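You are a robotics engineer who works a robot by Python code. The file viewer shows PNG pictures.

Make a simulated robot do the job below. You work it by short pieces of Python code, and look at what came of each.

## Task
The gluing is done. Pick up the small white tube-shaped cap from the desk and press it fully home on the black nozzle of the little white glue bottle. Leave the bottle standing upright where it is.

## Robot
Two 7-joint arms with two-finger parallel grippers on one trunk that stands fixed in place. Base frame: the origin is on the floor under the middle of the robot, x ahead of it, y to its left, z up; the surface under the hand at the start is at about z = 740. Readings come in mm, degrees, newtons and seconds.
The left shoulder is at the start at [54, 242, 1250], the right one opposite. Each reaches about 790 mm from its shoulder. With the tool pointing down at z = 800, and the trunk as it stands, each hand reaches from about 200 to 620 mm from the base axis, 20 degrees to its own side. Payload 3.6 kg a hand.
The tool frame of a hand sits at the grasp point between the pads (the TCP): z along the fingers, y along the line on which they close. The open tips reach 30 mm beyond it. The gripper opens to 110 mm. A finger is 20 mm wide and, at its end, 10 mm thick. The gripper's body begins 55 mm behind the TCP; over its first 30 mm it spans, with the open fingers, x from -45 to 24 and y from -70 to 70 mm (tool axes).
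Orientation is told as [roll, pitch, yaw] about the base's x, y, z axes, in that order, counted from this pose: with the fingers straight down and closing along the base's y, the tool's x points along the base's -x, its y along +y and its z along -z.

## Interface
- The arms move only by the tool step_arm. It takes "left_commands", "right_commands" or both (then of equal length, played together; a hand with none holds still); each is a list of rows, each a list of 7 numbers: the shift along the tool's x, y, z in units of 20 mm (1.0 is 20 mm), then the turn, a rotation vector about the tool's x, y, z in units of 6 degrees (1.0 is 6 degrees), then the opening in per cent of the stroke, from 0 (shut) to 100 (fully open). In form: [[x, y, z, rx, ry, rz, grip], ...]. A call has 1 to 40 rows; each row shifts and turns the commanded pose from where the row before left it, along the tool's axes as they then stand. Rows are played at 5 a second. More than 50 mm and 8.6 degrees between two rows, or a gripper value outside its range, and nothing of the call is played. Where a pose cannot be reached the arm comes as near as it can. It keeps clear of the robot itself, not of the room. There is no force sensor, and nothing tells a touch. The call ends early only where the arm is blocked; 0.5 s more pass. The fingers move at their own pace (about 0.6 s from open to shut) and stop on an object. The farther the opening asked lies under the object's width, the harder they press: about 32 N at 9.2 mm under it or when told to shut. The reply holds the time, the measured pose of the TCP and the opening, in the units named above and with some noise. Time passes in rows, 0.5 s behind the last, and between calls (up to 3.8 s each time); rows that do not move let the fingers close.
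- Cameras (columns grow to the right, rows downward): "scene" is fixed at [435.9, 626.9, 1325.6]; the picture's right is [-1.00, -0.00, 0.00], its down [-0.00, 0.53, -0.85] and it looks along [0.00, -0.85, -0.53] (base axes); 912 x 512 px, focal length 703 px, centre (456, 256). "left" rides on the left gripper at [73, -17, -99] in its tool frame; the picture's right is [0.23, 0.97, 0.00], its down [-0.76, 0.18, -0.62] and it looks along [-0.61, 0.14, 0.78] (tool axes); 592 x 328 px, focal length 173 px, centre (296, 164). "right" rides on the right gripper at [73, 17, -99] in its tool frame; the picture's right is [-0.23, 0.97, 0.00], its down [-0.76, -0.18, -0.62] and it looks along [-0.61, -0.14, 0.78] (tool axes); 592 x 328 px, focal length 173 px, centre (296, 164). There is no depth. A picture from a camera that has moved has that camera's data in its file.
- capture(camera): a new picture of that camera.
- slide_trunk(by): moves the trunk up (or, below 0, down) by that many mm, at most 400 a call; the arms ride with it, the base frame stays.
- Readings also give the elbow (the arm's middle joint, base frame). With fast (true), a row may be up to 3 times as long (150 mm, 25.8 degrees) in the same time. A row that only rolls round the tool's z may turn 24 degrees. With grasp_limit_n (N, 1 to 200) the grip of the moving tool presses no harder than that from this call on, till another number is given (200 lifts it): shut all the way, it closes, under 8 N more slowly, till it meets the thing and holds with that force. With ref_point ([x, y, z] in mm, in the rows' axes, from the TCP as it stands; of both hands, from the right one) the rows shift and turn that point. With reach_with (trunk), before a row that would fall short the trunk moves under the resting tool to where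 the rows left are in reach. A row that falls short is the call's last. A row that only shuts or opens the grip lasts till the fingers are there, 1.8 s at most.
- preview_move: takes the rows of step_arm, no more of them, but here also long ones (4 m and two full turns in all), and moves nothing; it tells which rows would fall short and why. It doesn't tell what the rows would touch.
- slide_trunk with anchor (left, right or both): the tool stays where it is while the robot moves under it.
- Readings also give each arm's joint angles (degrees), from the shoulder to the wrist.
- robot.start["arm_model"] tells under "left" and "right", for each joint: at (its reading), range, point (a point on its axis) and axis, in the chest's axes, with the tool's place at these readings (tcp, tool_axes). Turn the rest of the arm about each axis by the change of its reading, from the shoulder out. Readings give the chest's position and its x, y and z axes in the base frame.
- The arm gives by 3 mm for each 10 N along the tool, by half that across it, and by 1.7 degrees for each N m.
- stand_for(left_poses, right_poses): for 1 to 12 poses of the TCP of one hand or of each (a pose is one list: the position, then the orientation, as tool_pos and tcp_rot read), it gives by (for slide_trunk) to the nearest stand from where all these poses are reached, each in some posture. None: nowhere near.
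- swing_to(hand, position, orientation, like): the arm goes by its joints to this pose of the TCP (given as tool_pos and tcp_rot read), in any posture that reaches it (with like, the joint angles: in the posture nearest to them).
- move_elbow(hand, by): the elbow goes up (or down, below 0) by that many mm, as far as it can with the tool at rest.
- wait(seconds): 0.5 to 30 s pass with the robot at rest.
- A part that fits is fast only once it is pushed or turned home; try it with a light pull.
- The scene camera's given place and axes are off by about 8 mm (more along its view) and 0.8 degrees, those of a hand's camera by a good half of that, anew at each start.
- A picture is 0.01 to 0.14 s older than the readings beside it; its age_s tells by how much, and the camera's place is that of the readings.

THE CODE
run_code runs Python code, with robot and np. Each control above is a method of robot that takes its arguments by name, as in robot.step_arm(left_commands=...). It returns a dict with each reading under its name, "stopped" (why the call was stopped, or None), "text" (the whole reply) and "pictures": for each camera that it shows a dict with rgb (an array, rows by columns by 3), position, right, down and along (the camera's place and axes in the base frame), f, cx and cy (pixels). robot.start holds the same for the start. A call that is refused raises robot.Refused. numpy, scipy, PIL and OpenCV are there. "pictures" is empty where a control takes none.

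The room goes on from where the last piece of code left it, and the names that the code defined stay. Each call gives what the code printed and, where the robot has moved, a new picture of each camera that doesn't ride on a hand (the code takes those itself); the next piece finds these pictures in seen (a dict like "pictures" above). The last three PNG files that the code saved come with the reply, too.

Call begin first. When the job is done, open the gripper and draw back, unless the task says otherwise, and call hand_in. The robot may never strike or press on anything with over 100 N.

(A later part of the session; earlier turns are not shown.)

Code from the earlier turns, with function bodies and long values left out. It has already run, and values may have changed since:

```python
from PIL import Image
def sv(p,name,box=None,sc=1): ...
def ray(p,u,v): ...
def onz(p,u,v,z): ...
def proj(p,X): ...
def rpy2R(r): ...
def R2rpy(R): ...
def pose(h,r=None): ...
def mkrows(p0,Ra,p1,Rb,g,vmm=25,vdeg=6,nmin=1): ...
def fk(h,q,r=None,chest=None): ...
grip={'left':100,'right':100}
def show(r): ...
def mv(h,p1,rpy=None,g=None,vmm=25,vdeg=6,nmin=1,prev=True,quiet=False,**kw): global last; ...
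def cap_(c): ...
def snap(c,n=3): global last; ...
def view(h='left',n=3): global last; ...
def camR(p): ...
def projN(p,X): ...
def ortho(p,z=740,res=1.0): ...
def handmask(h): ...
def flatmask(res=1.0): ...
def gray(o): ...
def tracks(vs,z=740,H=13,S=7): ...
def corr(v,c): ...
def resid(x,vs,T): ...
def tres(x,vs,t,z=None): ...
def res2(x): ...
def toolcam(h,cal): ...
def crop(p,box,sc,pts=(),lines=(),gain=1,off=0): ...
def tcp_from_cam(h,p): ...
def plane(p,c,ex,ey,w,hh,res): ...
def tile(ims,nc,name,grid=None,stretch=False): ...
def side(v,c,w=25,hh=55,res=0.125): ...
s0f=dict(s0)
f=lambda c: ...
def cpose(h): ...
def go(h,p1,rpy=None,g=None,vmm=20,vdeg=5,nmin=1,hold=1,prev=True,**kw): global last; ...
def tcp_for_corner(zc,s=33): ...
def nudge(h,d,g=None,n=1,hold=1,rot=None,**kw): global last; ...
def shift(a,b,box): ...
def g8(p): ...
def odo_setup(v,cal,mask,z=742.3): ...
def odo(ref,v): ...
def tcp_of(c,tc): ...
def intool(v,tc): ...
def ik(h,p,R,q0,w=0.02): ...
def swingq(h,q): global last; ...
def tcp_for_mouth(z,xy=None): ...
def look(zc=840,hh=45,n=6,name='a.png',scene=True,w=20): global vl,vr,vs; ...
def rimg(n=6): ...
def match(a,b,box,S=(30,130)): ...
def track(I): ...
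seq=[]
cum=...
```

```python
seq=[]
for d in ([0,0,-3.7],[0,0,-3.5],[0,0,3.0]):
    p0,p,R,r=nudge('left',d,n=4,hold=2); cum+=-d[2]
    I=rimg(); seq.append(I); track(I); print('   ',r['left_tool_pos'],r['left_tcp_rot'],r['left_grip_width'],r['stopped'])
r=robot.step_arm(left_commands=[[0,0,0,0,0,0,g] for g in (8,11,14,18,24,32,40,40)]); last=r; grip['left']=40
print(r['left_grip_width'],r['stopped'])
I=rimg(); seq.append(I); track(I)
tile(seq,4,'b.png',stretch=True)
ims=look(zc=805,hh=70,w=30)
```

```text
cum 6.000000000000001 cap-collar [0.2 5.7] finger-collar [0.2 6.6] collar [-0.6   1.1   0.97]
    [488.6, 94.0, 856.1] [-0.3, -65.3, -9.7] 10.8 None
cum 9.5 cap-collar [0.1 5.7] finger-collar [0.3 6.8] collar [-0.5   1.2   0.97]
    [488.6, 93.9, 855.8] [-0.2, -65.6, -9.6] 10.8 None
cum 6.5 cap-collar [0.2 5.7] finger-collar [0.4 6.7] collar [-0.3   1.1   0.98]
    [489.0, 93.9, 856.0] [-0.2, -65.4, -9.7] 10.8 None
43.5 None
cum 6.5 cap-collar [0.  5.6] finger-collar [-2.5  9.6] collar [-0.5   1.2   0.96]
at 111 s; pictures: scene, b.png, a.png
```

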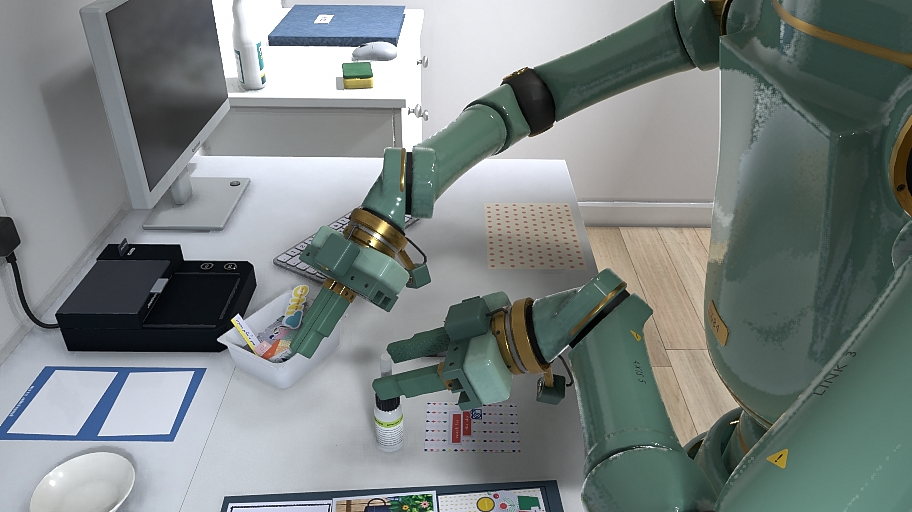

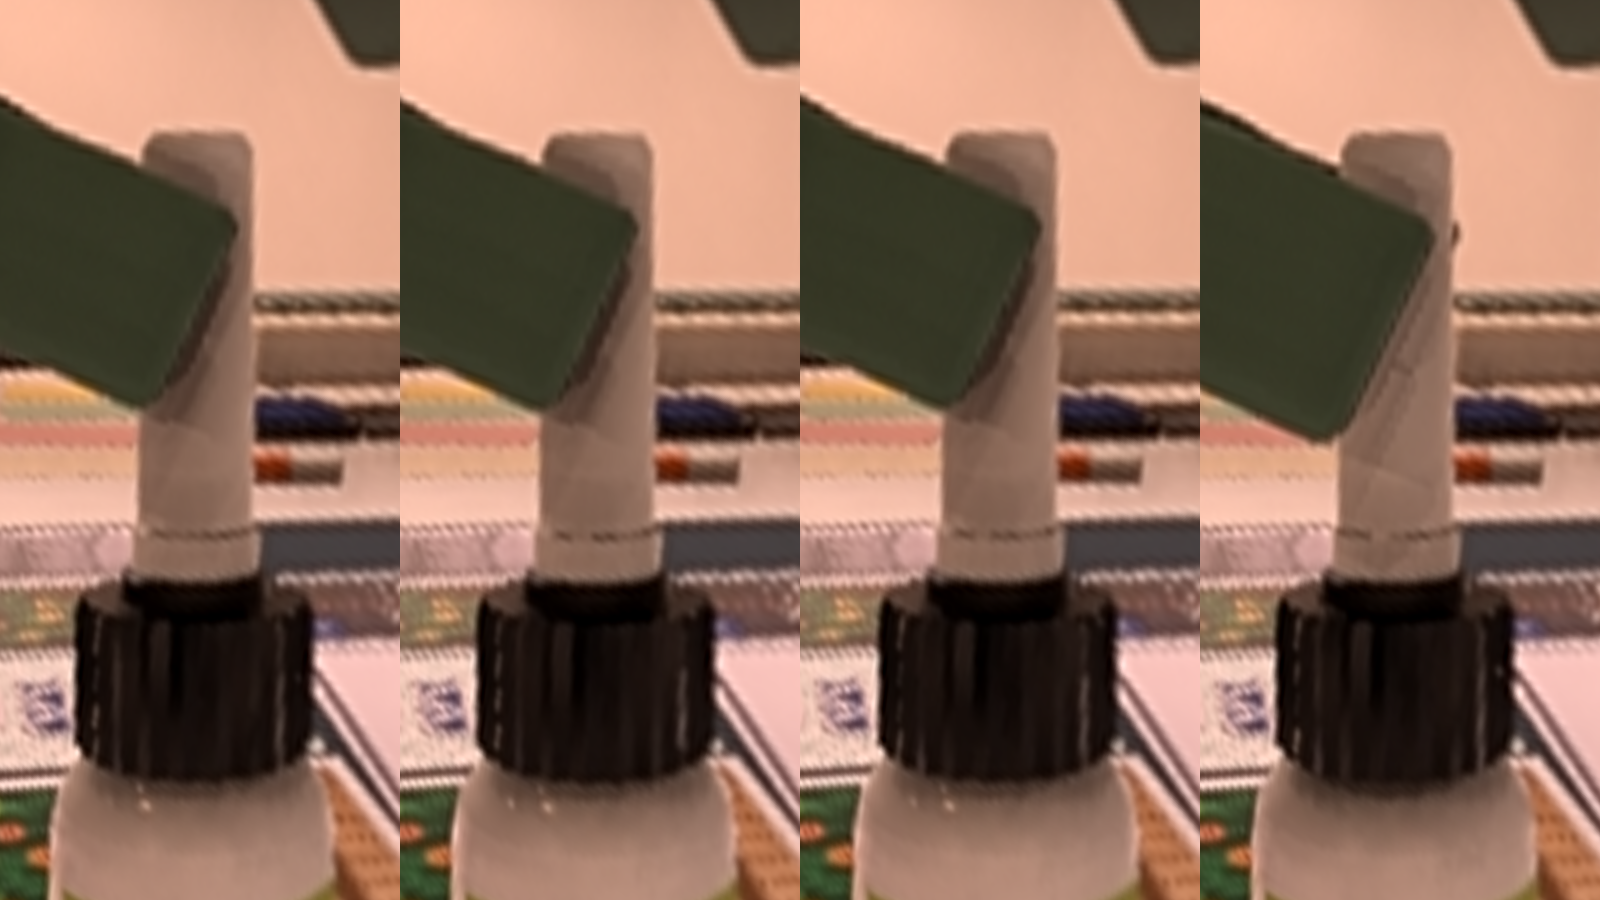

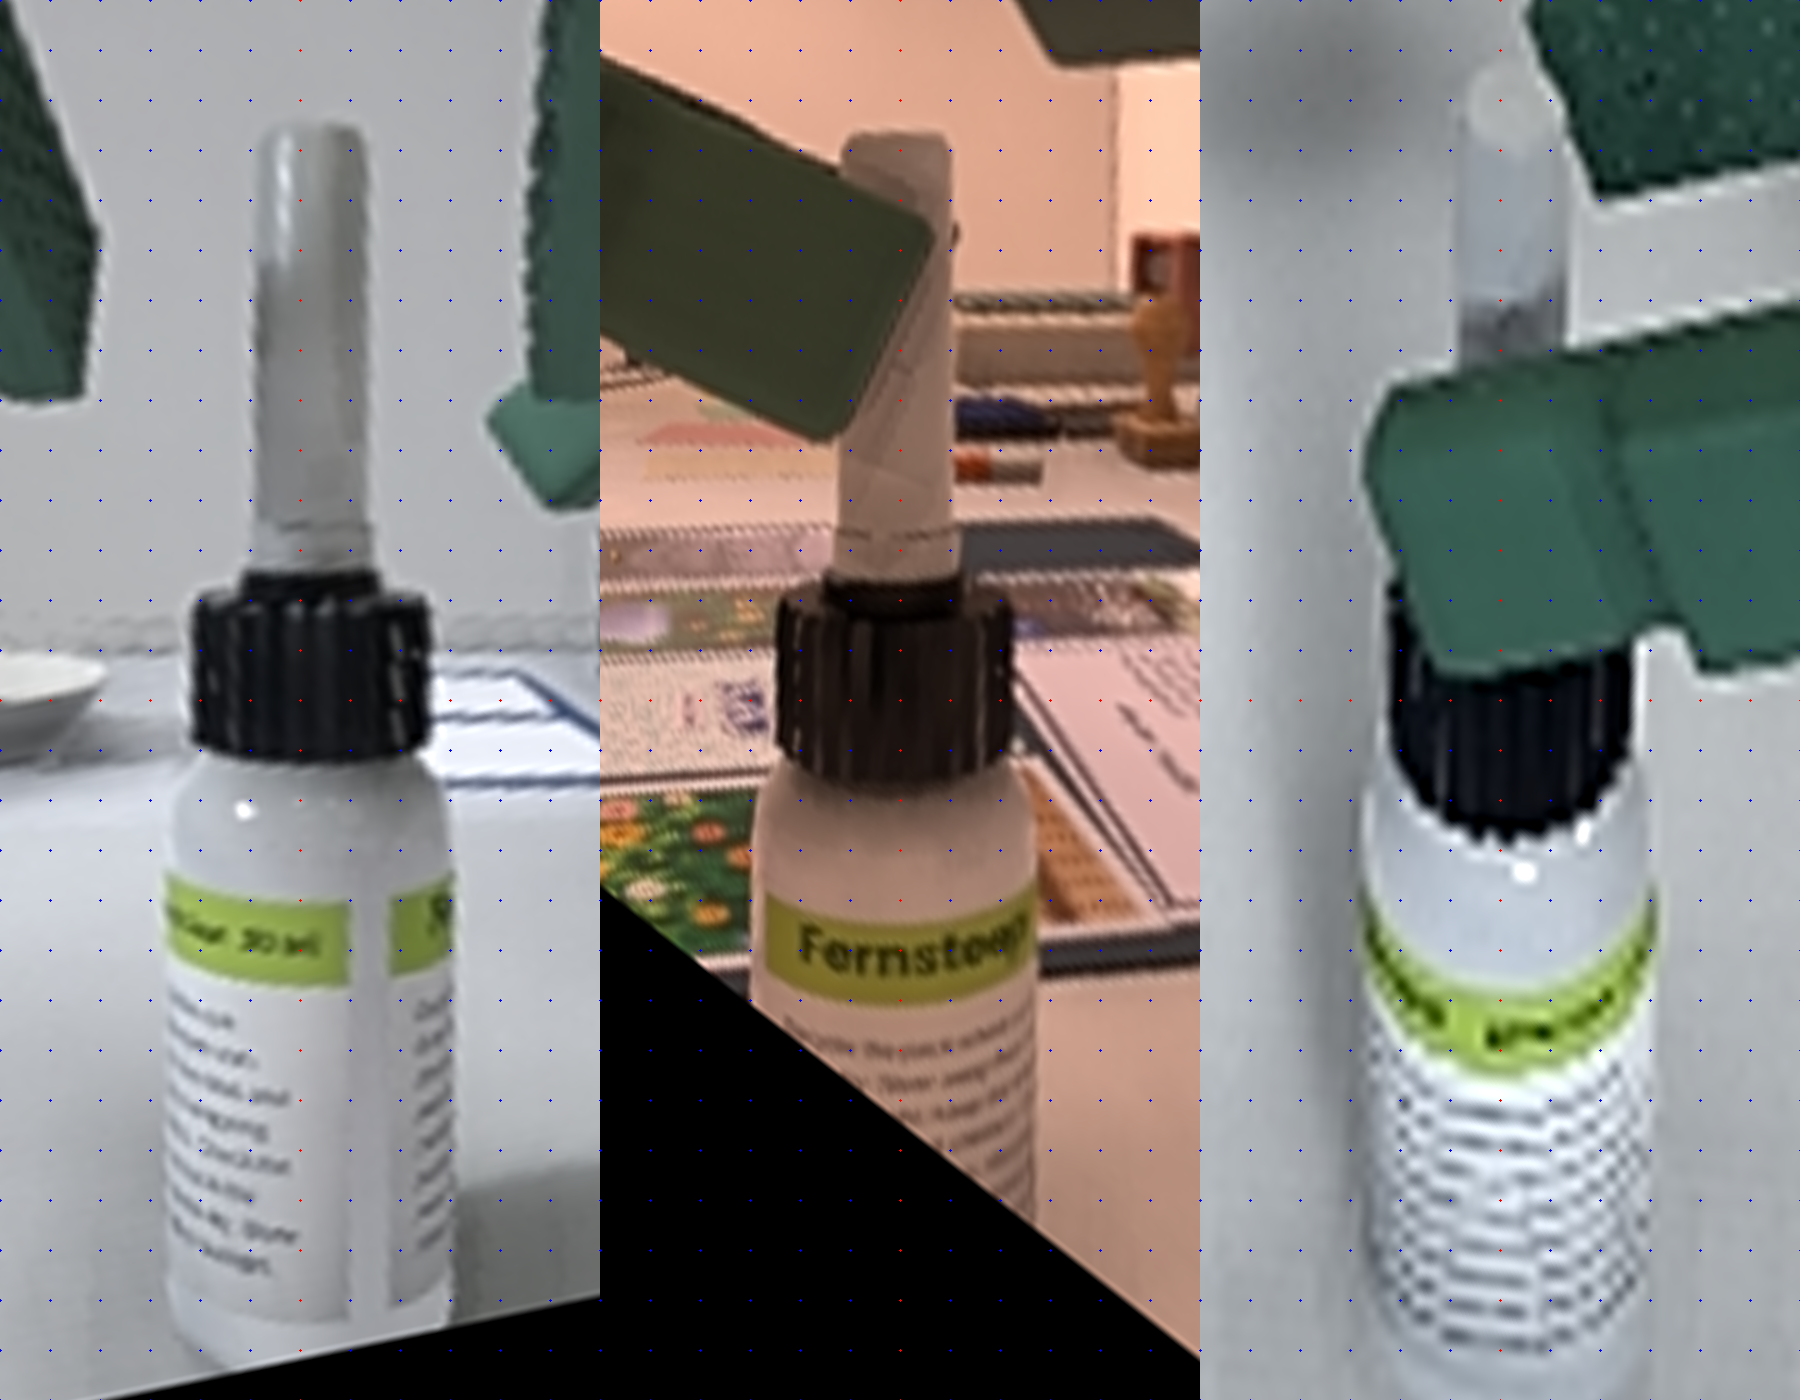

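```python
grip['left']=0
r=robot.step_arm(left_commands=[[0,0,0,0,0,0,g] for g in (28,18,0,0,0)],grasp_limit_n=28); last=r; print(r['left_grip_width'],r['stopped'])
I=rimg(); track(I); seq=[I]
for d in ([0.2,0,-2.5],[0.2,0,-2],[0.1,0,-1.5],[0,0,-1]):
    p0,p,R,r=nudge('left',d,n=3,hold=3); cum+=-d[2]
    I=rimg(); seq.append(I); track(I); print('   ',r['left_tool_pos'],r['left_tcp_rot'],r['left_grip_width'],r['stopped'])
tile(seq[1:],4,'b.png',stretch=True)
```

```text
10.7 None
cum 6.5 cap-collar [0.1 5.7] finger-collar [0.2 6.7] collar [-1.1   1.1   0.94]
cum 9.0 cap-collar [0.1 5.8] finger-collar [0.2 6.8] collar [-1.1   1.    0.96]
    [489.3, 93.5, 857.2] [-0.3, -65.1, -9.5] 10.7 None
cum 11.0 cap-collar [-0.2  5.7] finger-collar [0.1 6.9] collar [-2.    1.    0.96]
    [488.7, 93.8, 855.2] [-0.4, -65.5, -9.5] 10.7 None
cum 12.5 cap-collar [-0.3  5.8] finger-collar [0. 7.] collar [-2.    0.9   0.96]
    [488.6, 93.9, 855.1] [-0.4, -65.8, -9.4] 10.7 None
cum 13.5 cap-collar [-0.4  5.7] finger-collar [-0.1  7. ] collar [-1.8   0.9   0.97]
    [488.7, 93.8, 854.9] [0.1, -66.0, -9.8] 10.7 None
at 118 s; pictures: scene, b.png
```

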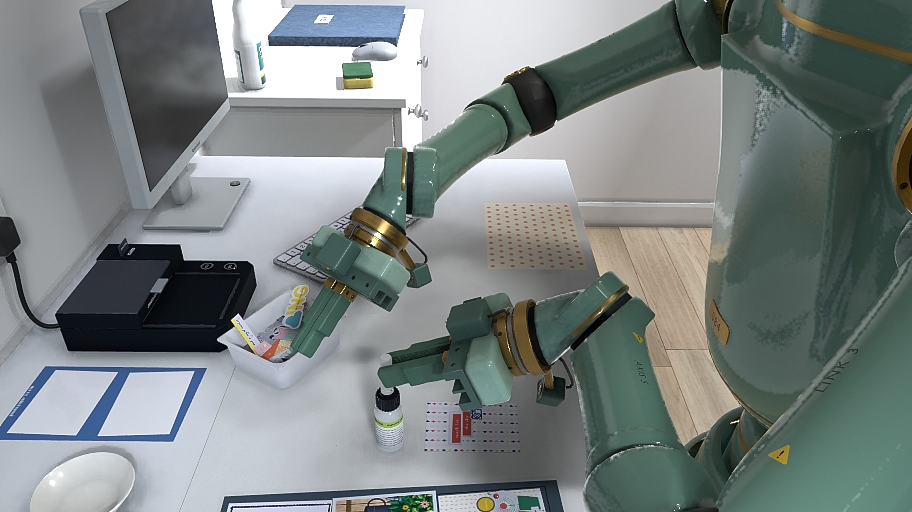

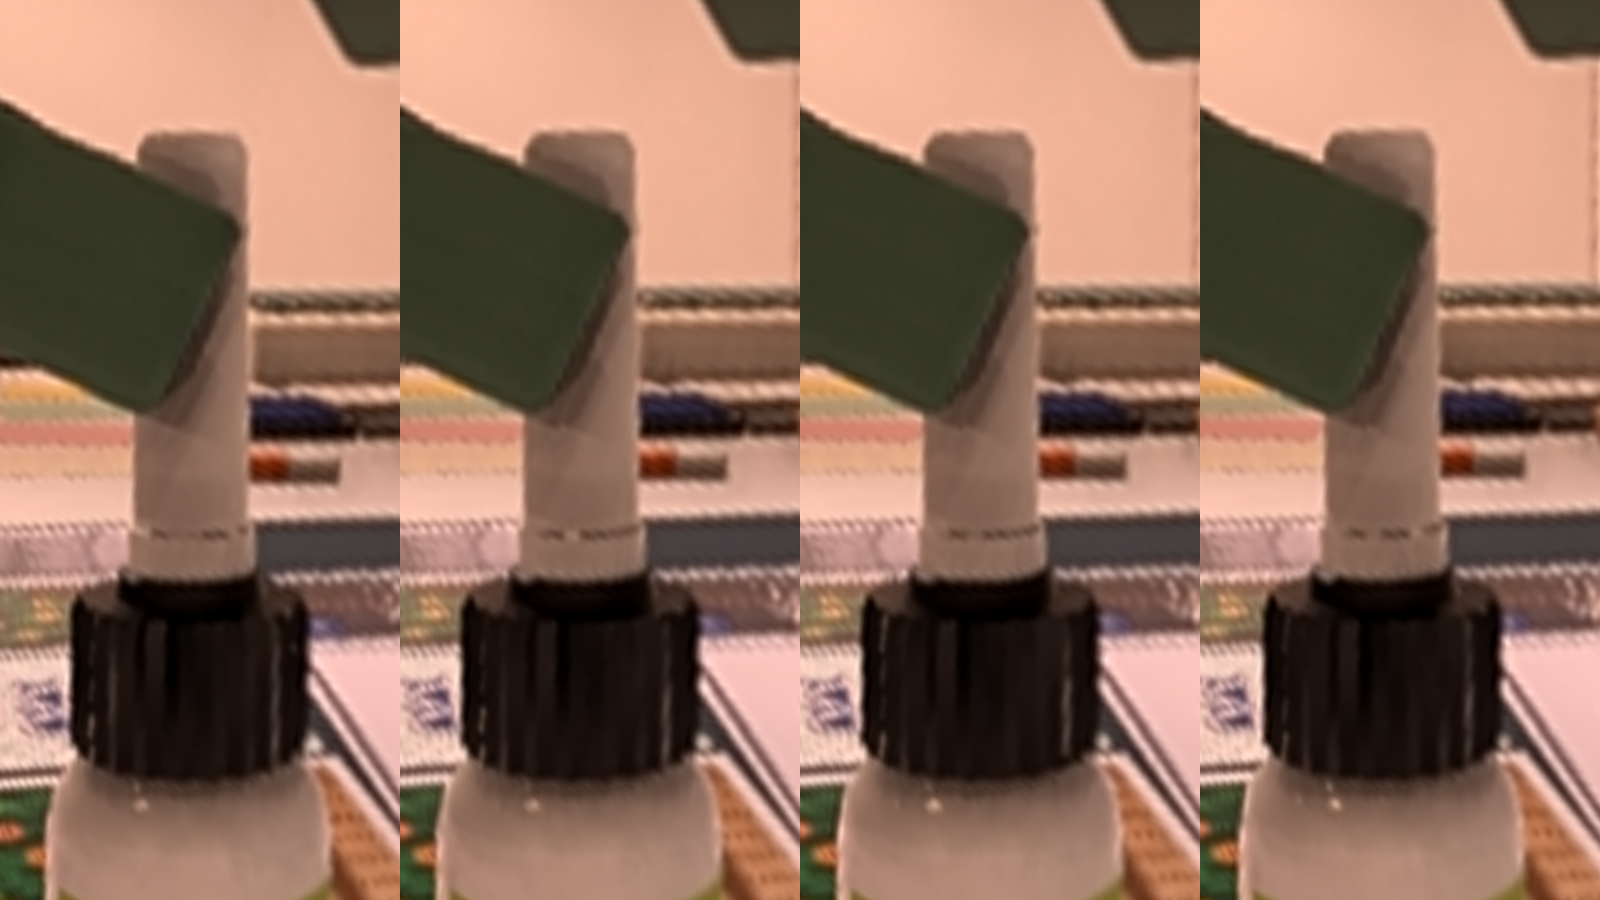

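```python
seq=[]
for d in ([-0.4,0,7.0],[0,0,3.0],[0,0,-3.0]):
    p0,p,R,r=nudge('left',d,n=5,hold=2); cum+=-d[2]
    I=rimg(); seq.append(I); track(I); print('   ',r['left_tool_pos'],r['left_tcp_rot'],r['left_grip_width'],r['stopped'])
r=robot.step_arm(left_commands=[[0,0,0,0,0,0,g] for g in (8,11,14,18,24,32,45,45)]); last=r; grip['left']=45
print(r['left_grip_width'],r['stopped'])
I=rimg(); seq.append(I); track(I)
tile(seq,4,'b.png',stretch=True)
```

```text
cum 6.5 cap-collar [0.1 6. ] finger-collar [0.1 7. ] collar [-0.4   0.7   0.97]
    [489.4, 94.2, 856.1] [0.3, -65.1, -10.2] 10.7 None
cum 3.5 cap-collar [0.2 5.5] finger-collar [2.5 7.4] collar [-1.4  -1.8   0.94]
    [487.9, 94.2, 858.7] [0.3, -65.2, -10.2] 10.7 None
cum 6.5 cap-collar [0.  5.9] finger-collar [-0.1  6.7] collar [-0.4   0.5   0.98]
    [488.7, 93.4, 855.6] [0.3, -65.2, -10.2] 10.7 None
49.7 None
cum 6.5 cap-collar [0.1 5.8] finger-collar [-1.6  9.6] collar [-1.4   0.9   0.92]
at 125 s; pictures: scene, b.png
```

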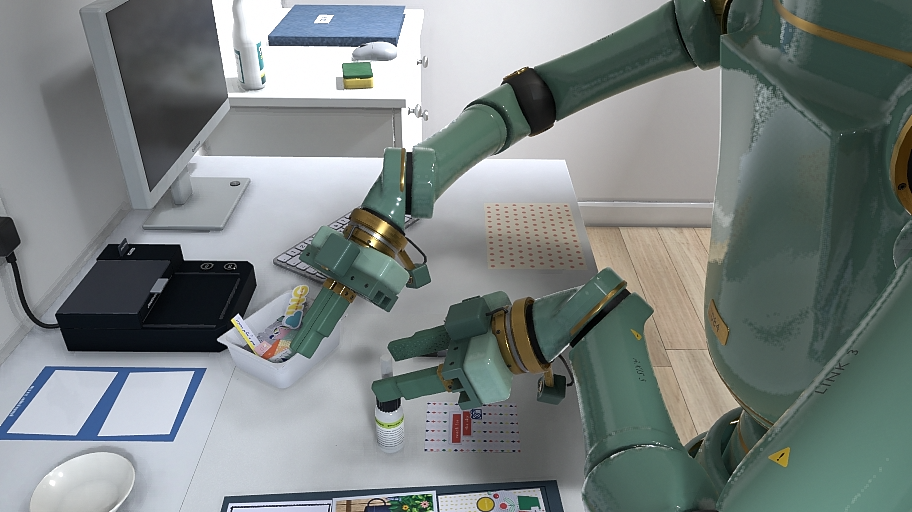

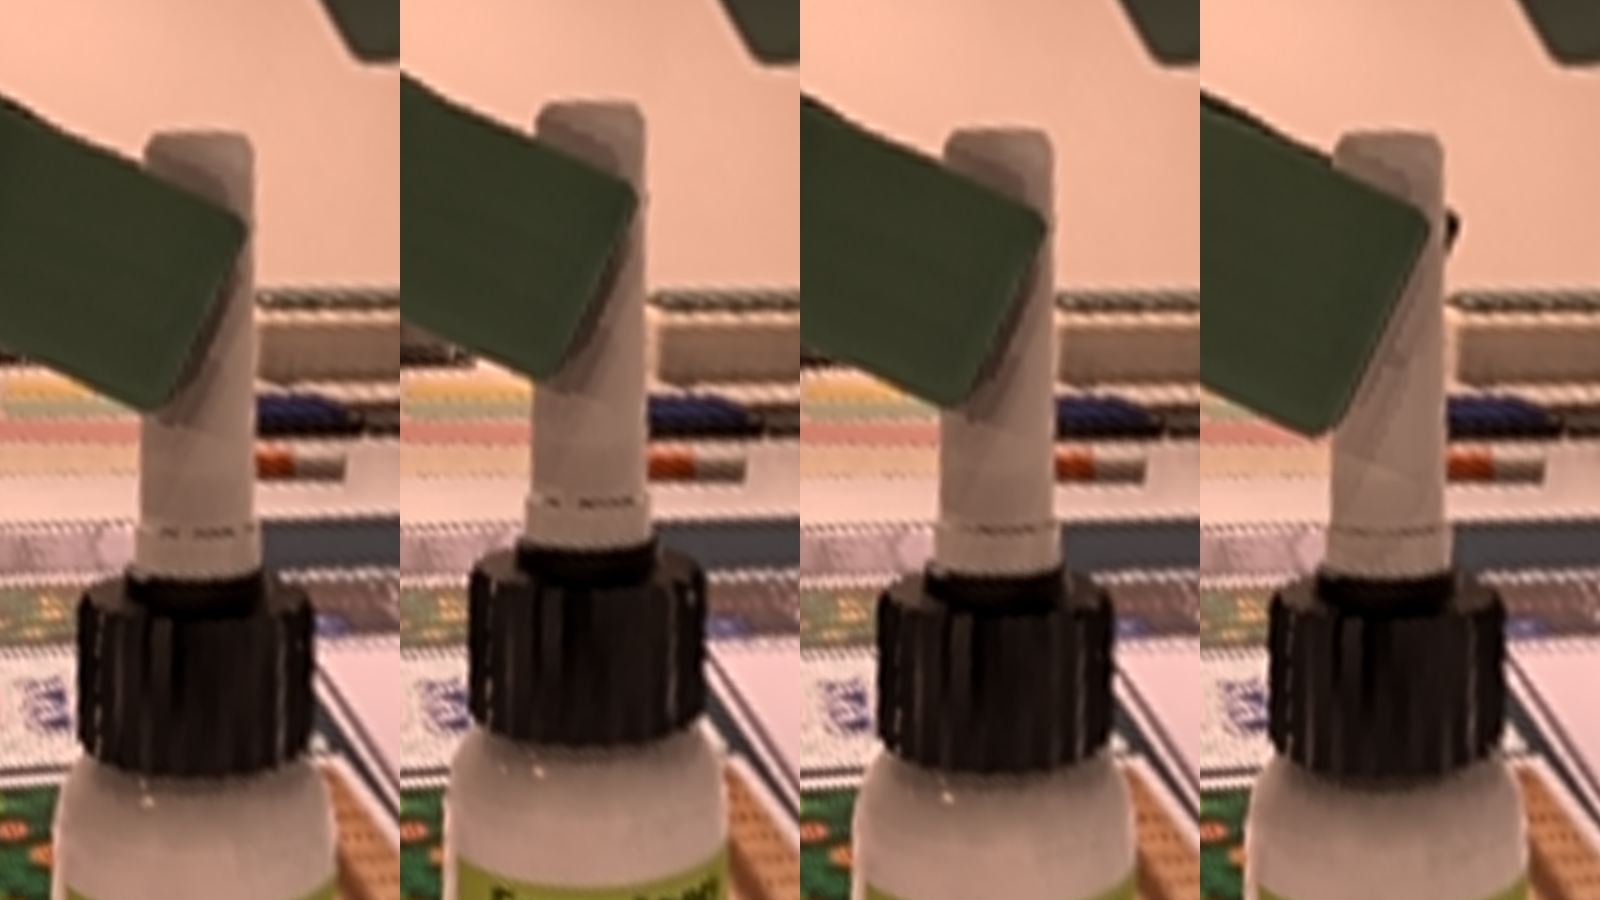

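```python
p,R=cpose('left')
go('left',p+np.array([0,0,60]),vmm=10)
ims=look(zc=805,hh=70,w=22)
show(last)
```

```text
left [490.84  94.28 916.03] [  0.23 -64.94 -10.07] w 49.7 err [ 0.36 -0.11  1.11] 
t 126.8 stopped None
left [490.2, 94.1, 914.9] [0.0, -64.8, -10.0] 49.7 q [71.2, 38.4, -89.6, 134.2, 28.5, -105.0, 118.0] elb [318.9, 413.0, 993.0]
right [595.9, 24.8, 844.2] [-0.1, -52.0, 50.2] 0.2 q [68.2, 22.5, -74.3, 90.1, 56.4, -47.8, 32.2] elb [347.4, -337.1, 969.6]
at 127 s; pictures: scene, a.png
```

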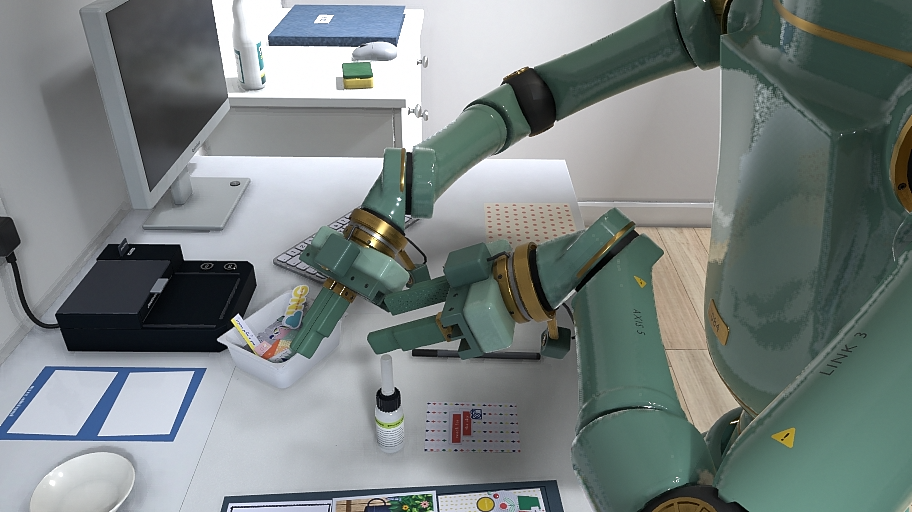

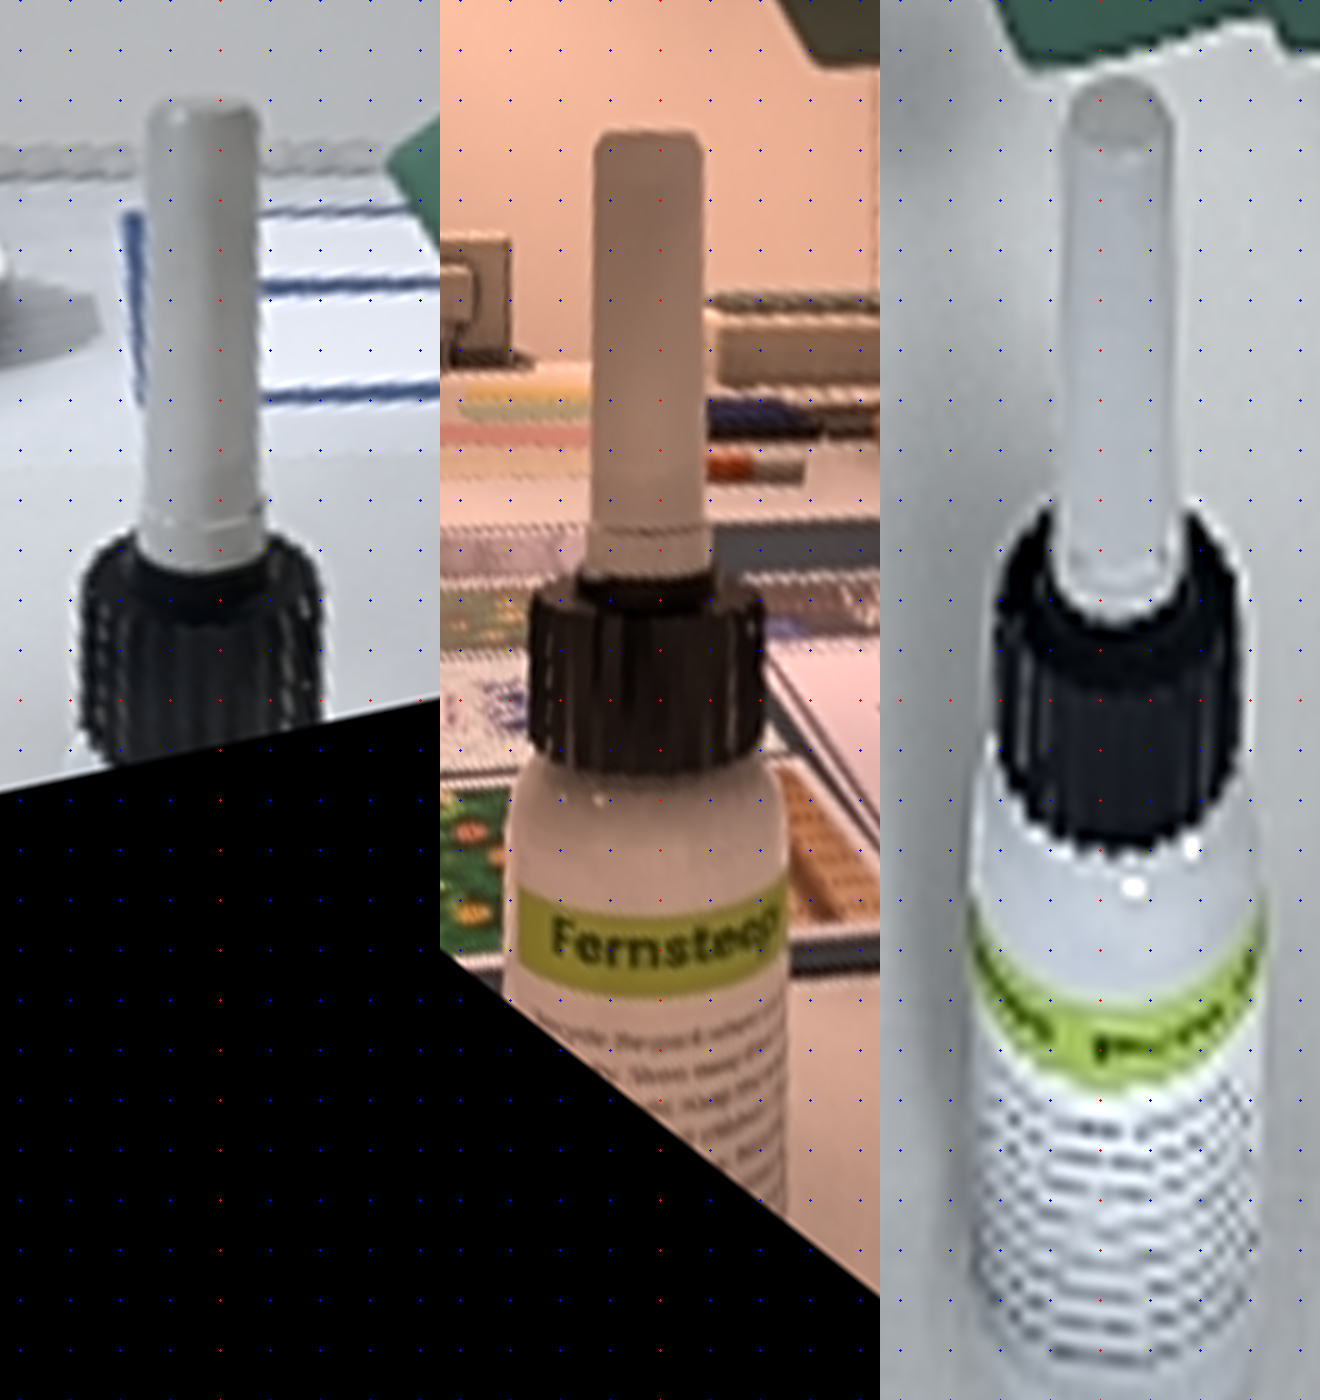

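```python
p,R=cpose('right')
go('right',p+np.array([0,-30,90]),vmm=15)
go('right',[540,-170,1030],vmm=20)
go('left',[520,150,1010],vmm=20)
r=robot.step_arm(left_commands=[[0,0,0,0,0,0,100]],right_commands=[[0,0,0,0,0,0,100]]); last=r
last=robot.wait(seconds=2); show(last)
vs=snap('scene',4)
W=Image.new('RGB',(1440,880))
W.paste(crop(s0f,(200,270,560,490),2),(0,0)); W.paste(crop(vs,(200,270,560,490),2),(720,0))
W.paste(crop(s0f,(330,345,450,465),4).crop((0,20,480,460)),(120,440)); W.paste(crop(vs,(330,345,450,465),4).crop((0,20,480,460)),(840,440))
W.save('a.png')
```

```text
right [597.43  -4.17 933.41] [-3.000e-02 -5.213e+01  5.006e+01] w 0.2 err [-0.04  1.33  0.54] 
right [ 539.37 -170.41 1030.92] [-5.000e-02 -5.209e+01  5.005e+01] w 0.2 err [-0.63 -0.41  0.92] 
left [ 519.94  150.45 1011.82] [  0.22 -64.98  -9.99] w 49.7 err [-0.06  0.45  1.82] 
t 136.3 stopped None
left [519.8, 149.2, 1010.6] [0.4, -65.4, -10.3] 110.0 q [84.3, 50.4, -80.1, 138.8, 45.7, -97.1, 108.5] elb [303.7, 466.3, 1066.2]
right [539.5, -171.3, 1034.2] [0.2, -52.0, 49.9] 110.0 q [82.4, 60.7, -62.3, 119.2, 97.6, -60.9, 23.5] elb [261.3, -501.0, 1085.2]
at 136 s; pictures: scene, a.png
```

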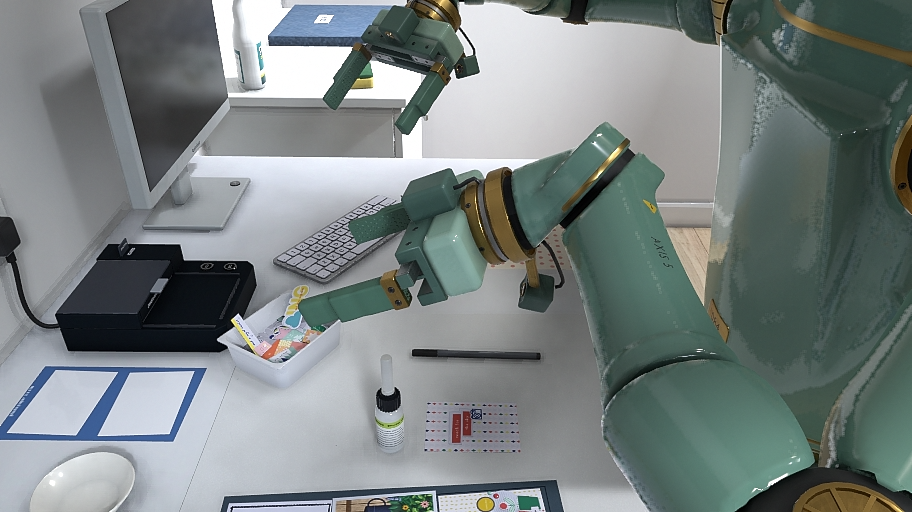

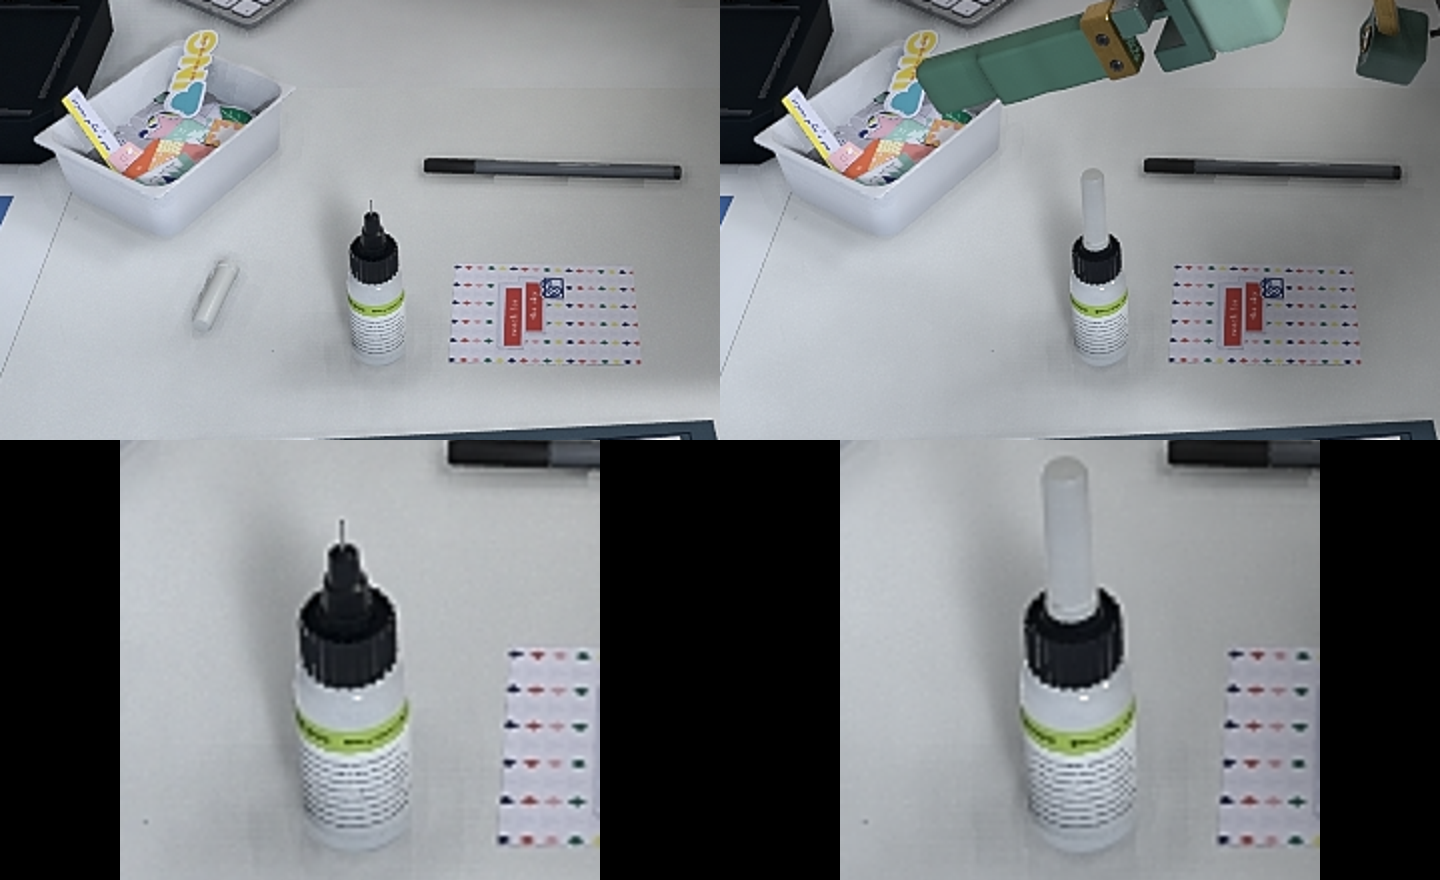

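Request:
hand_in()

```text
Handed in.
```

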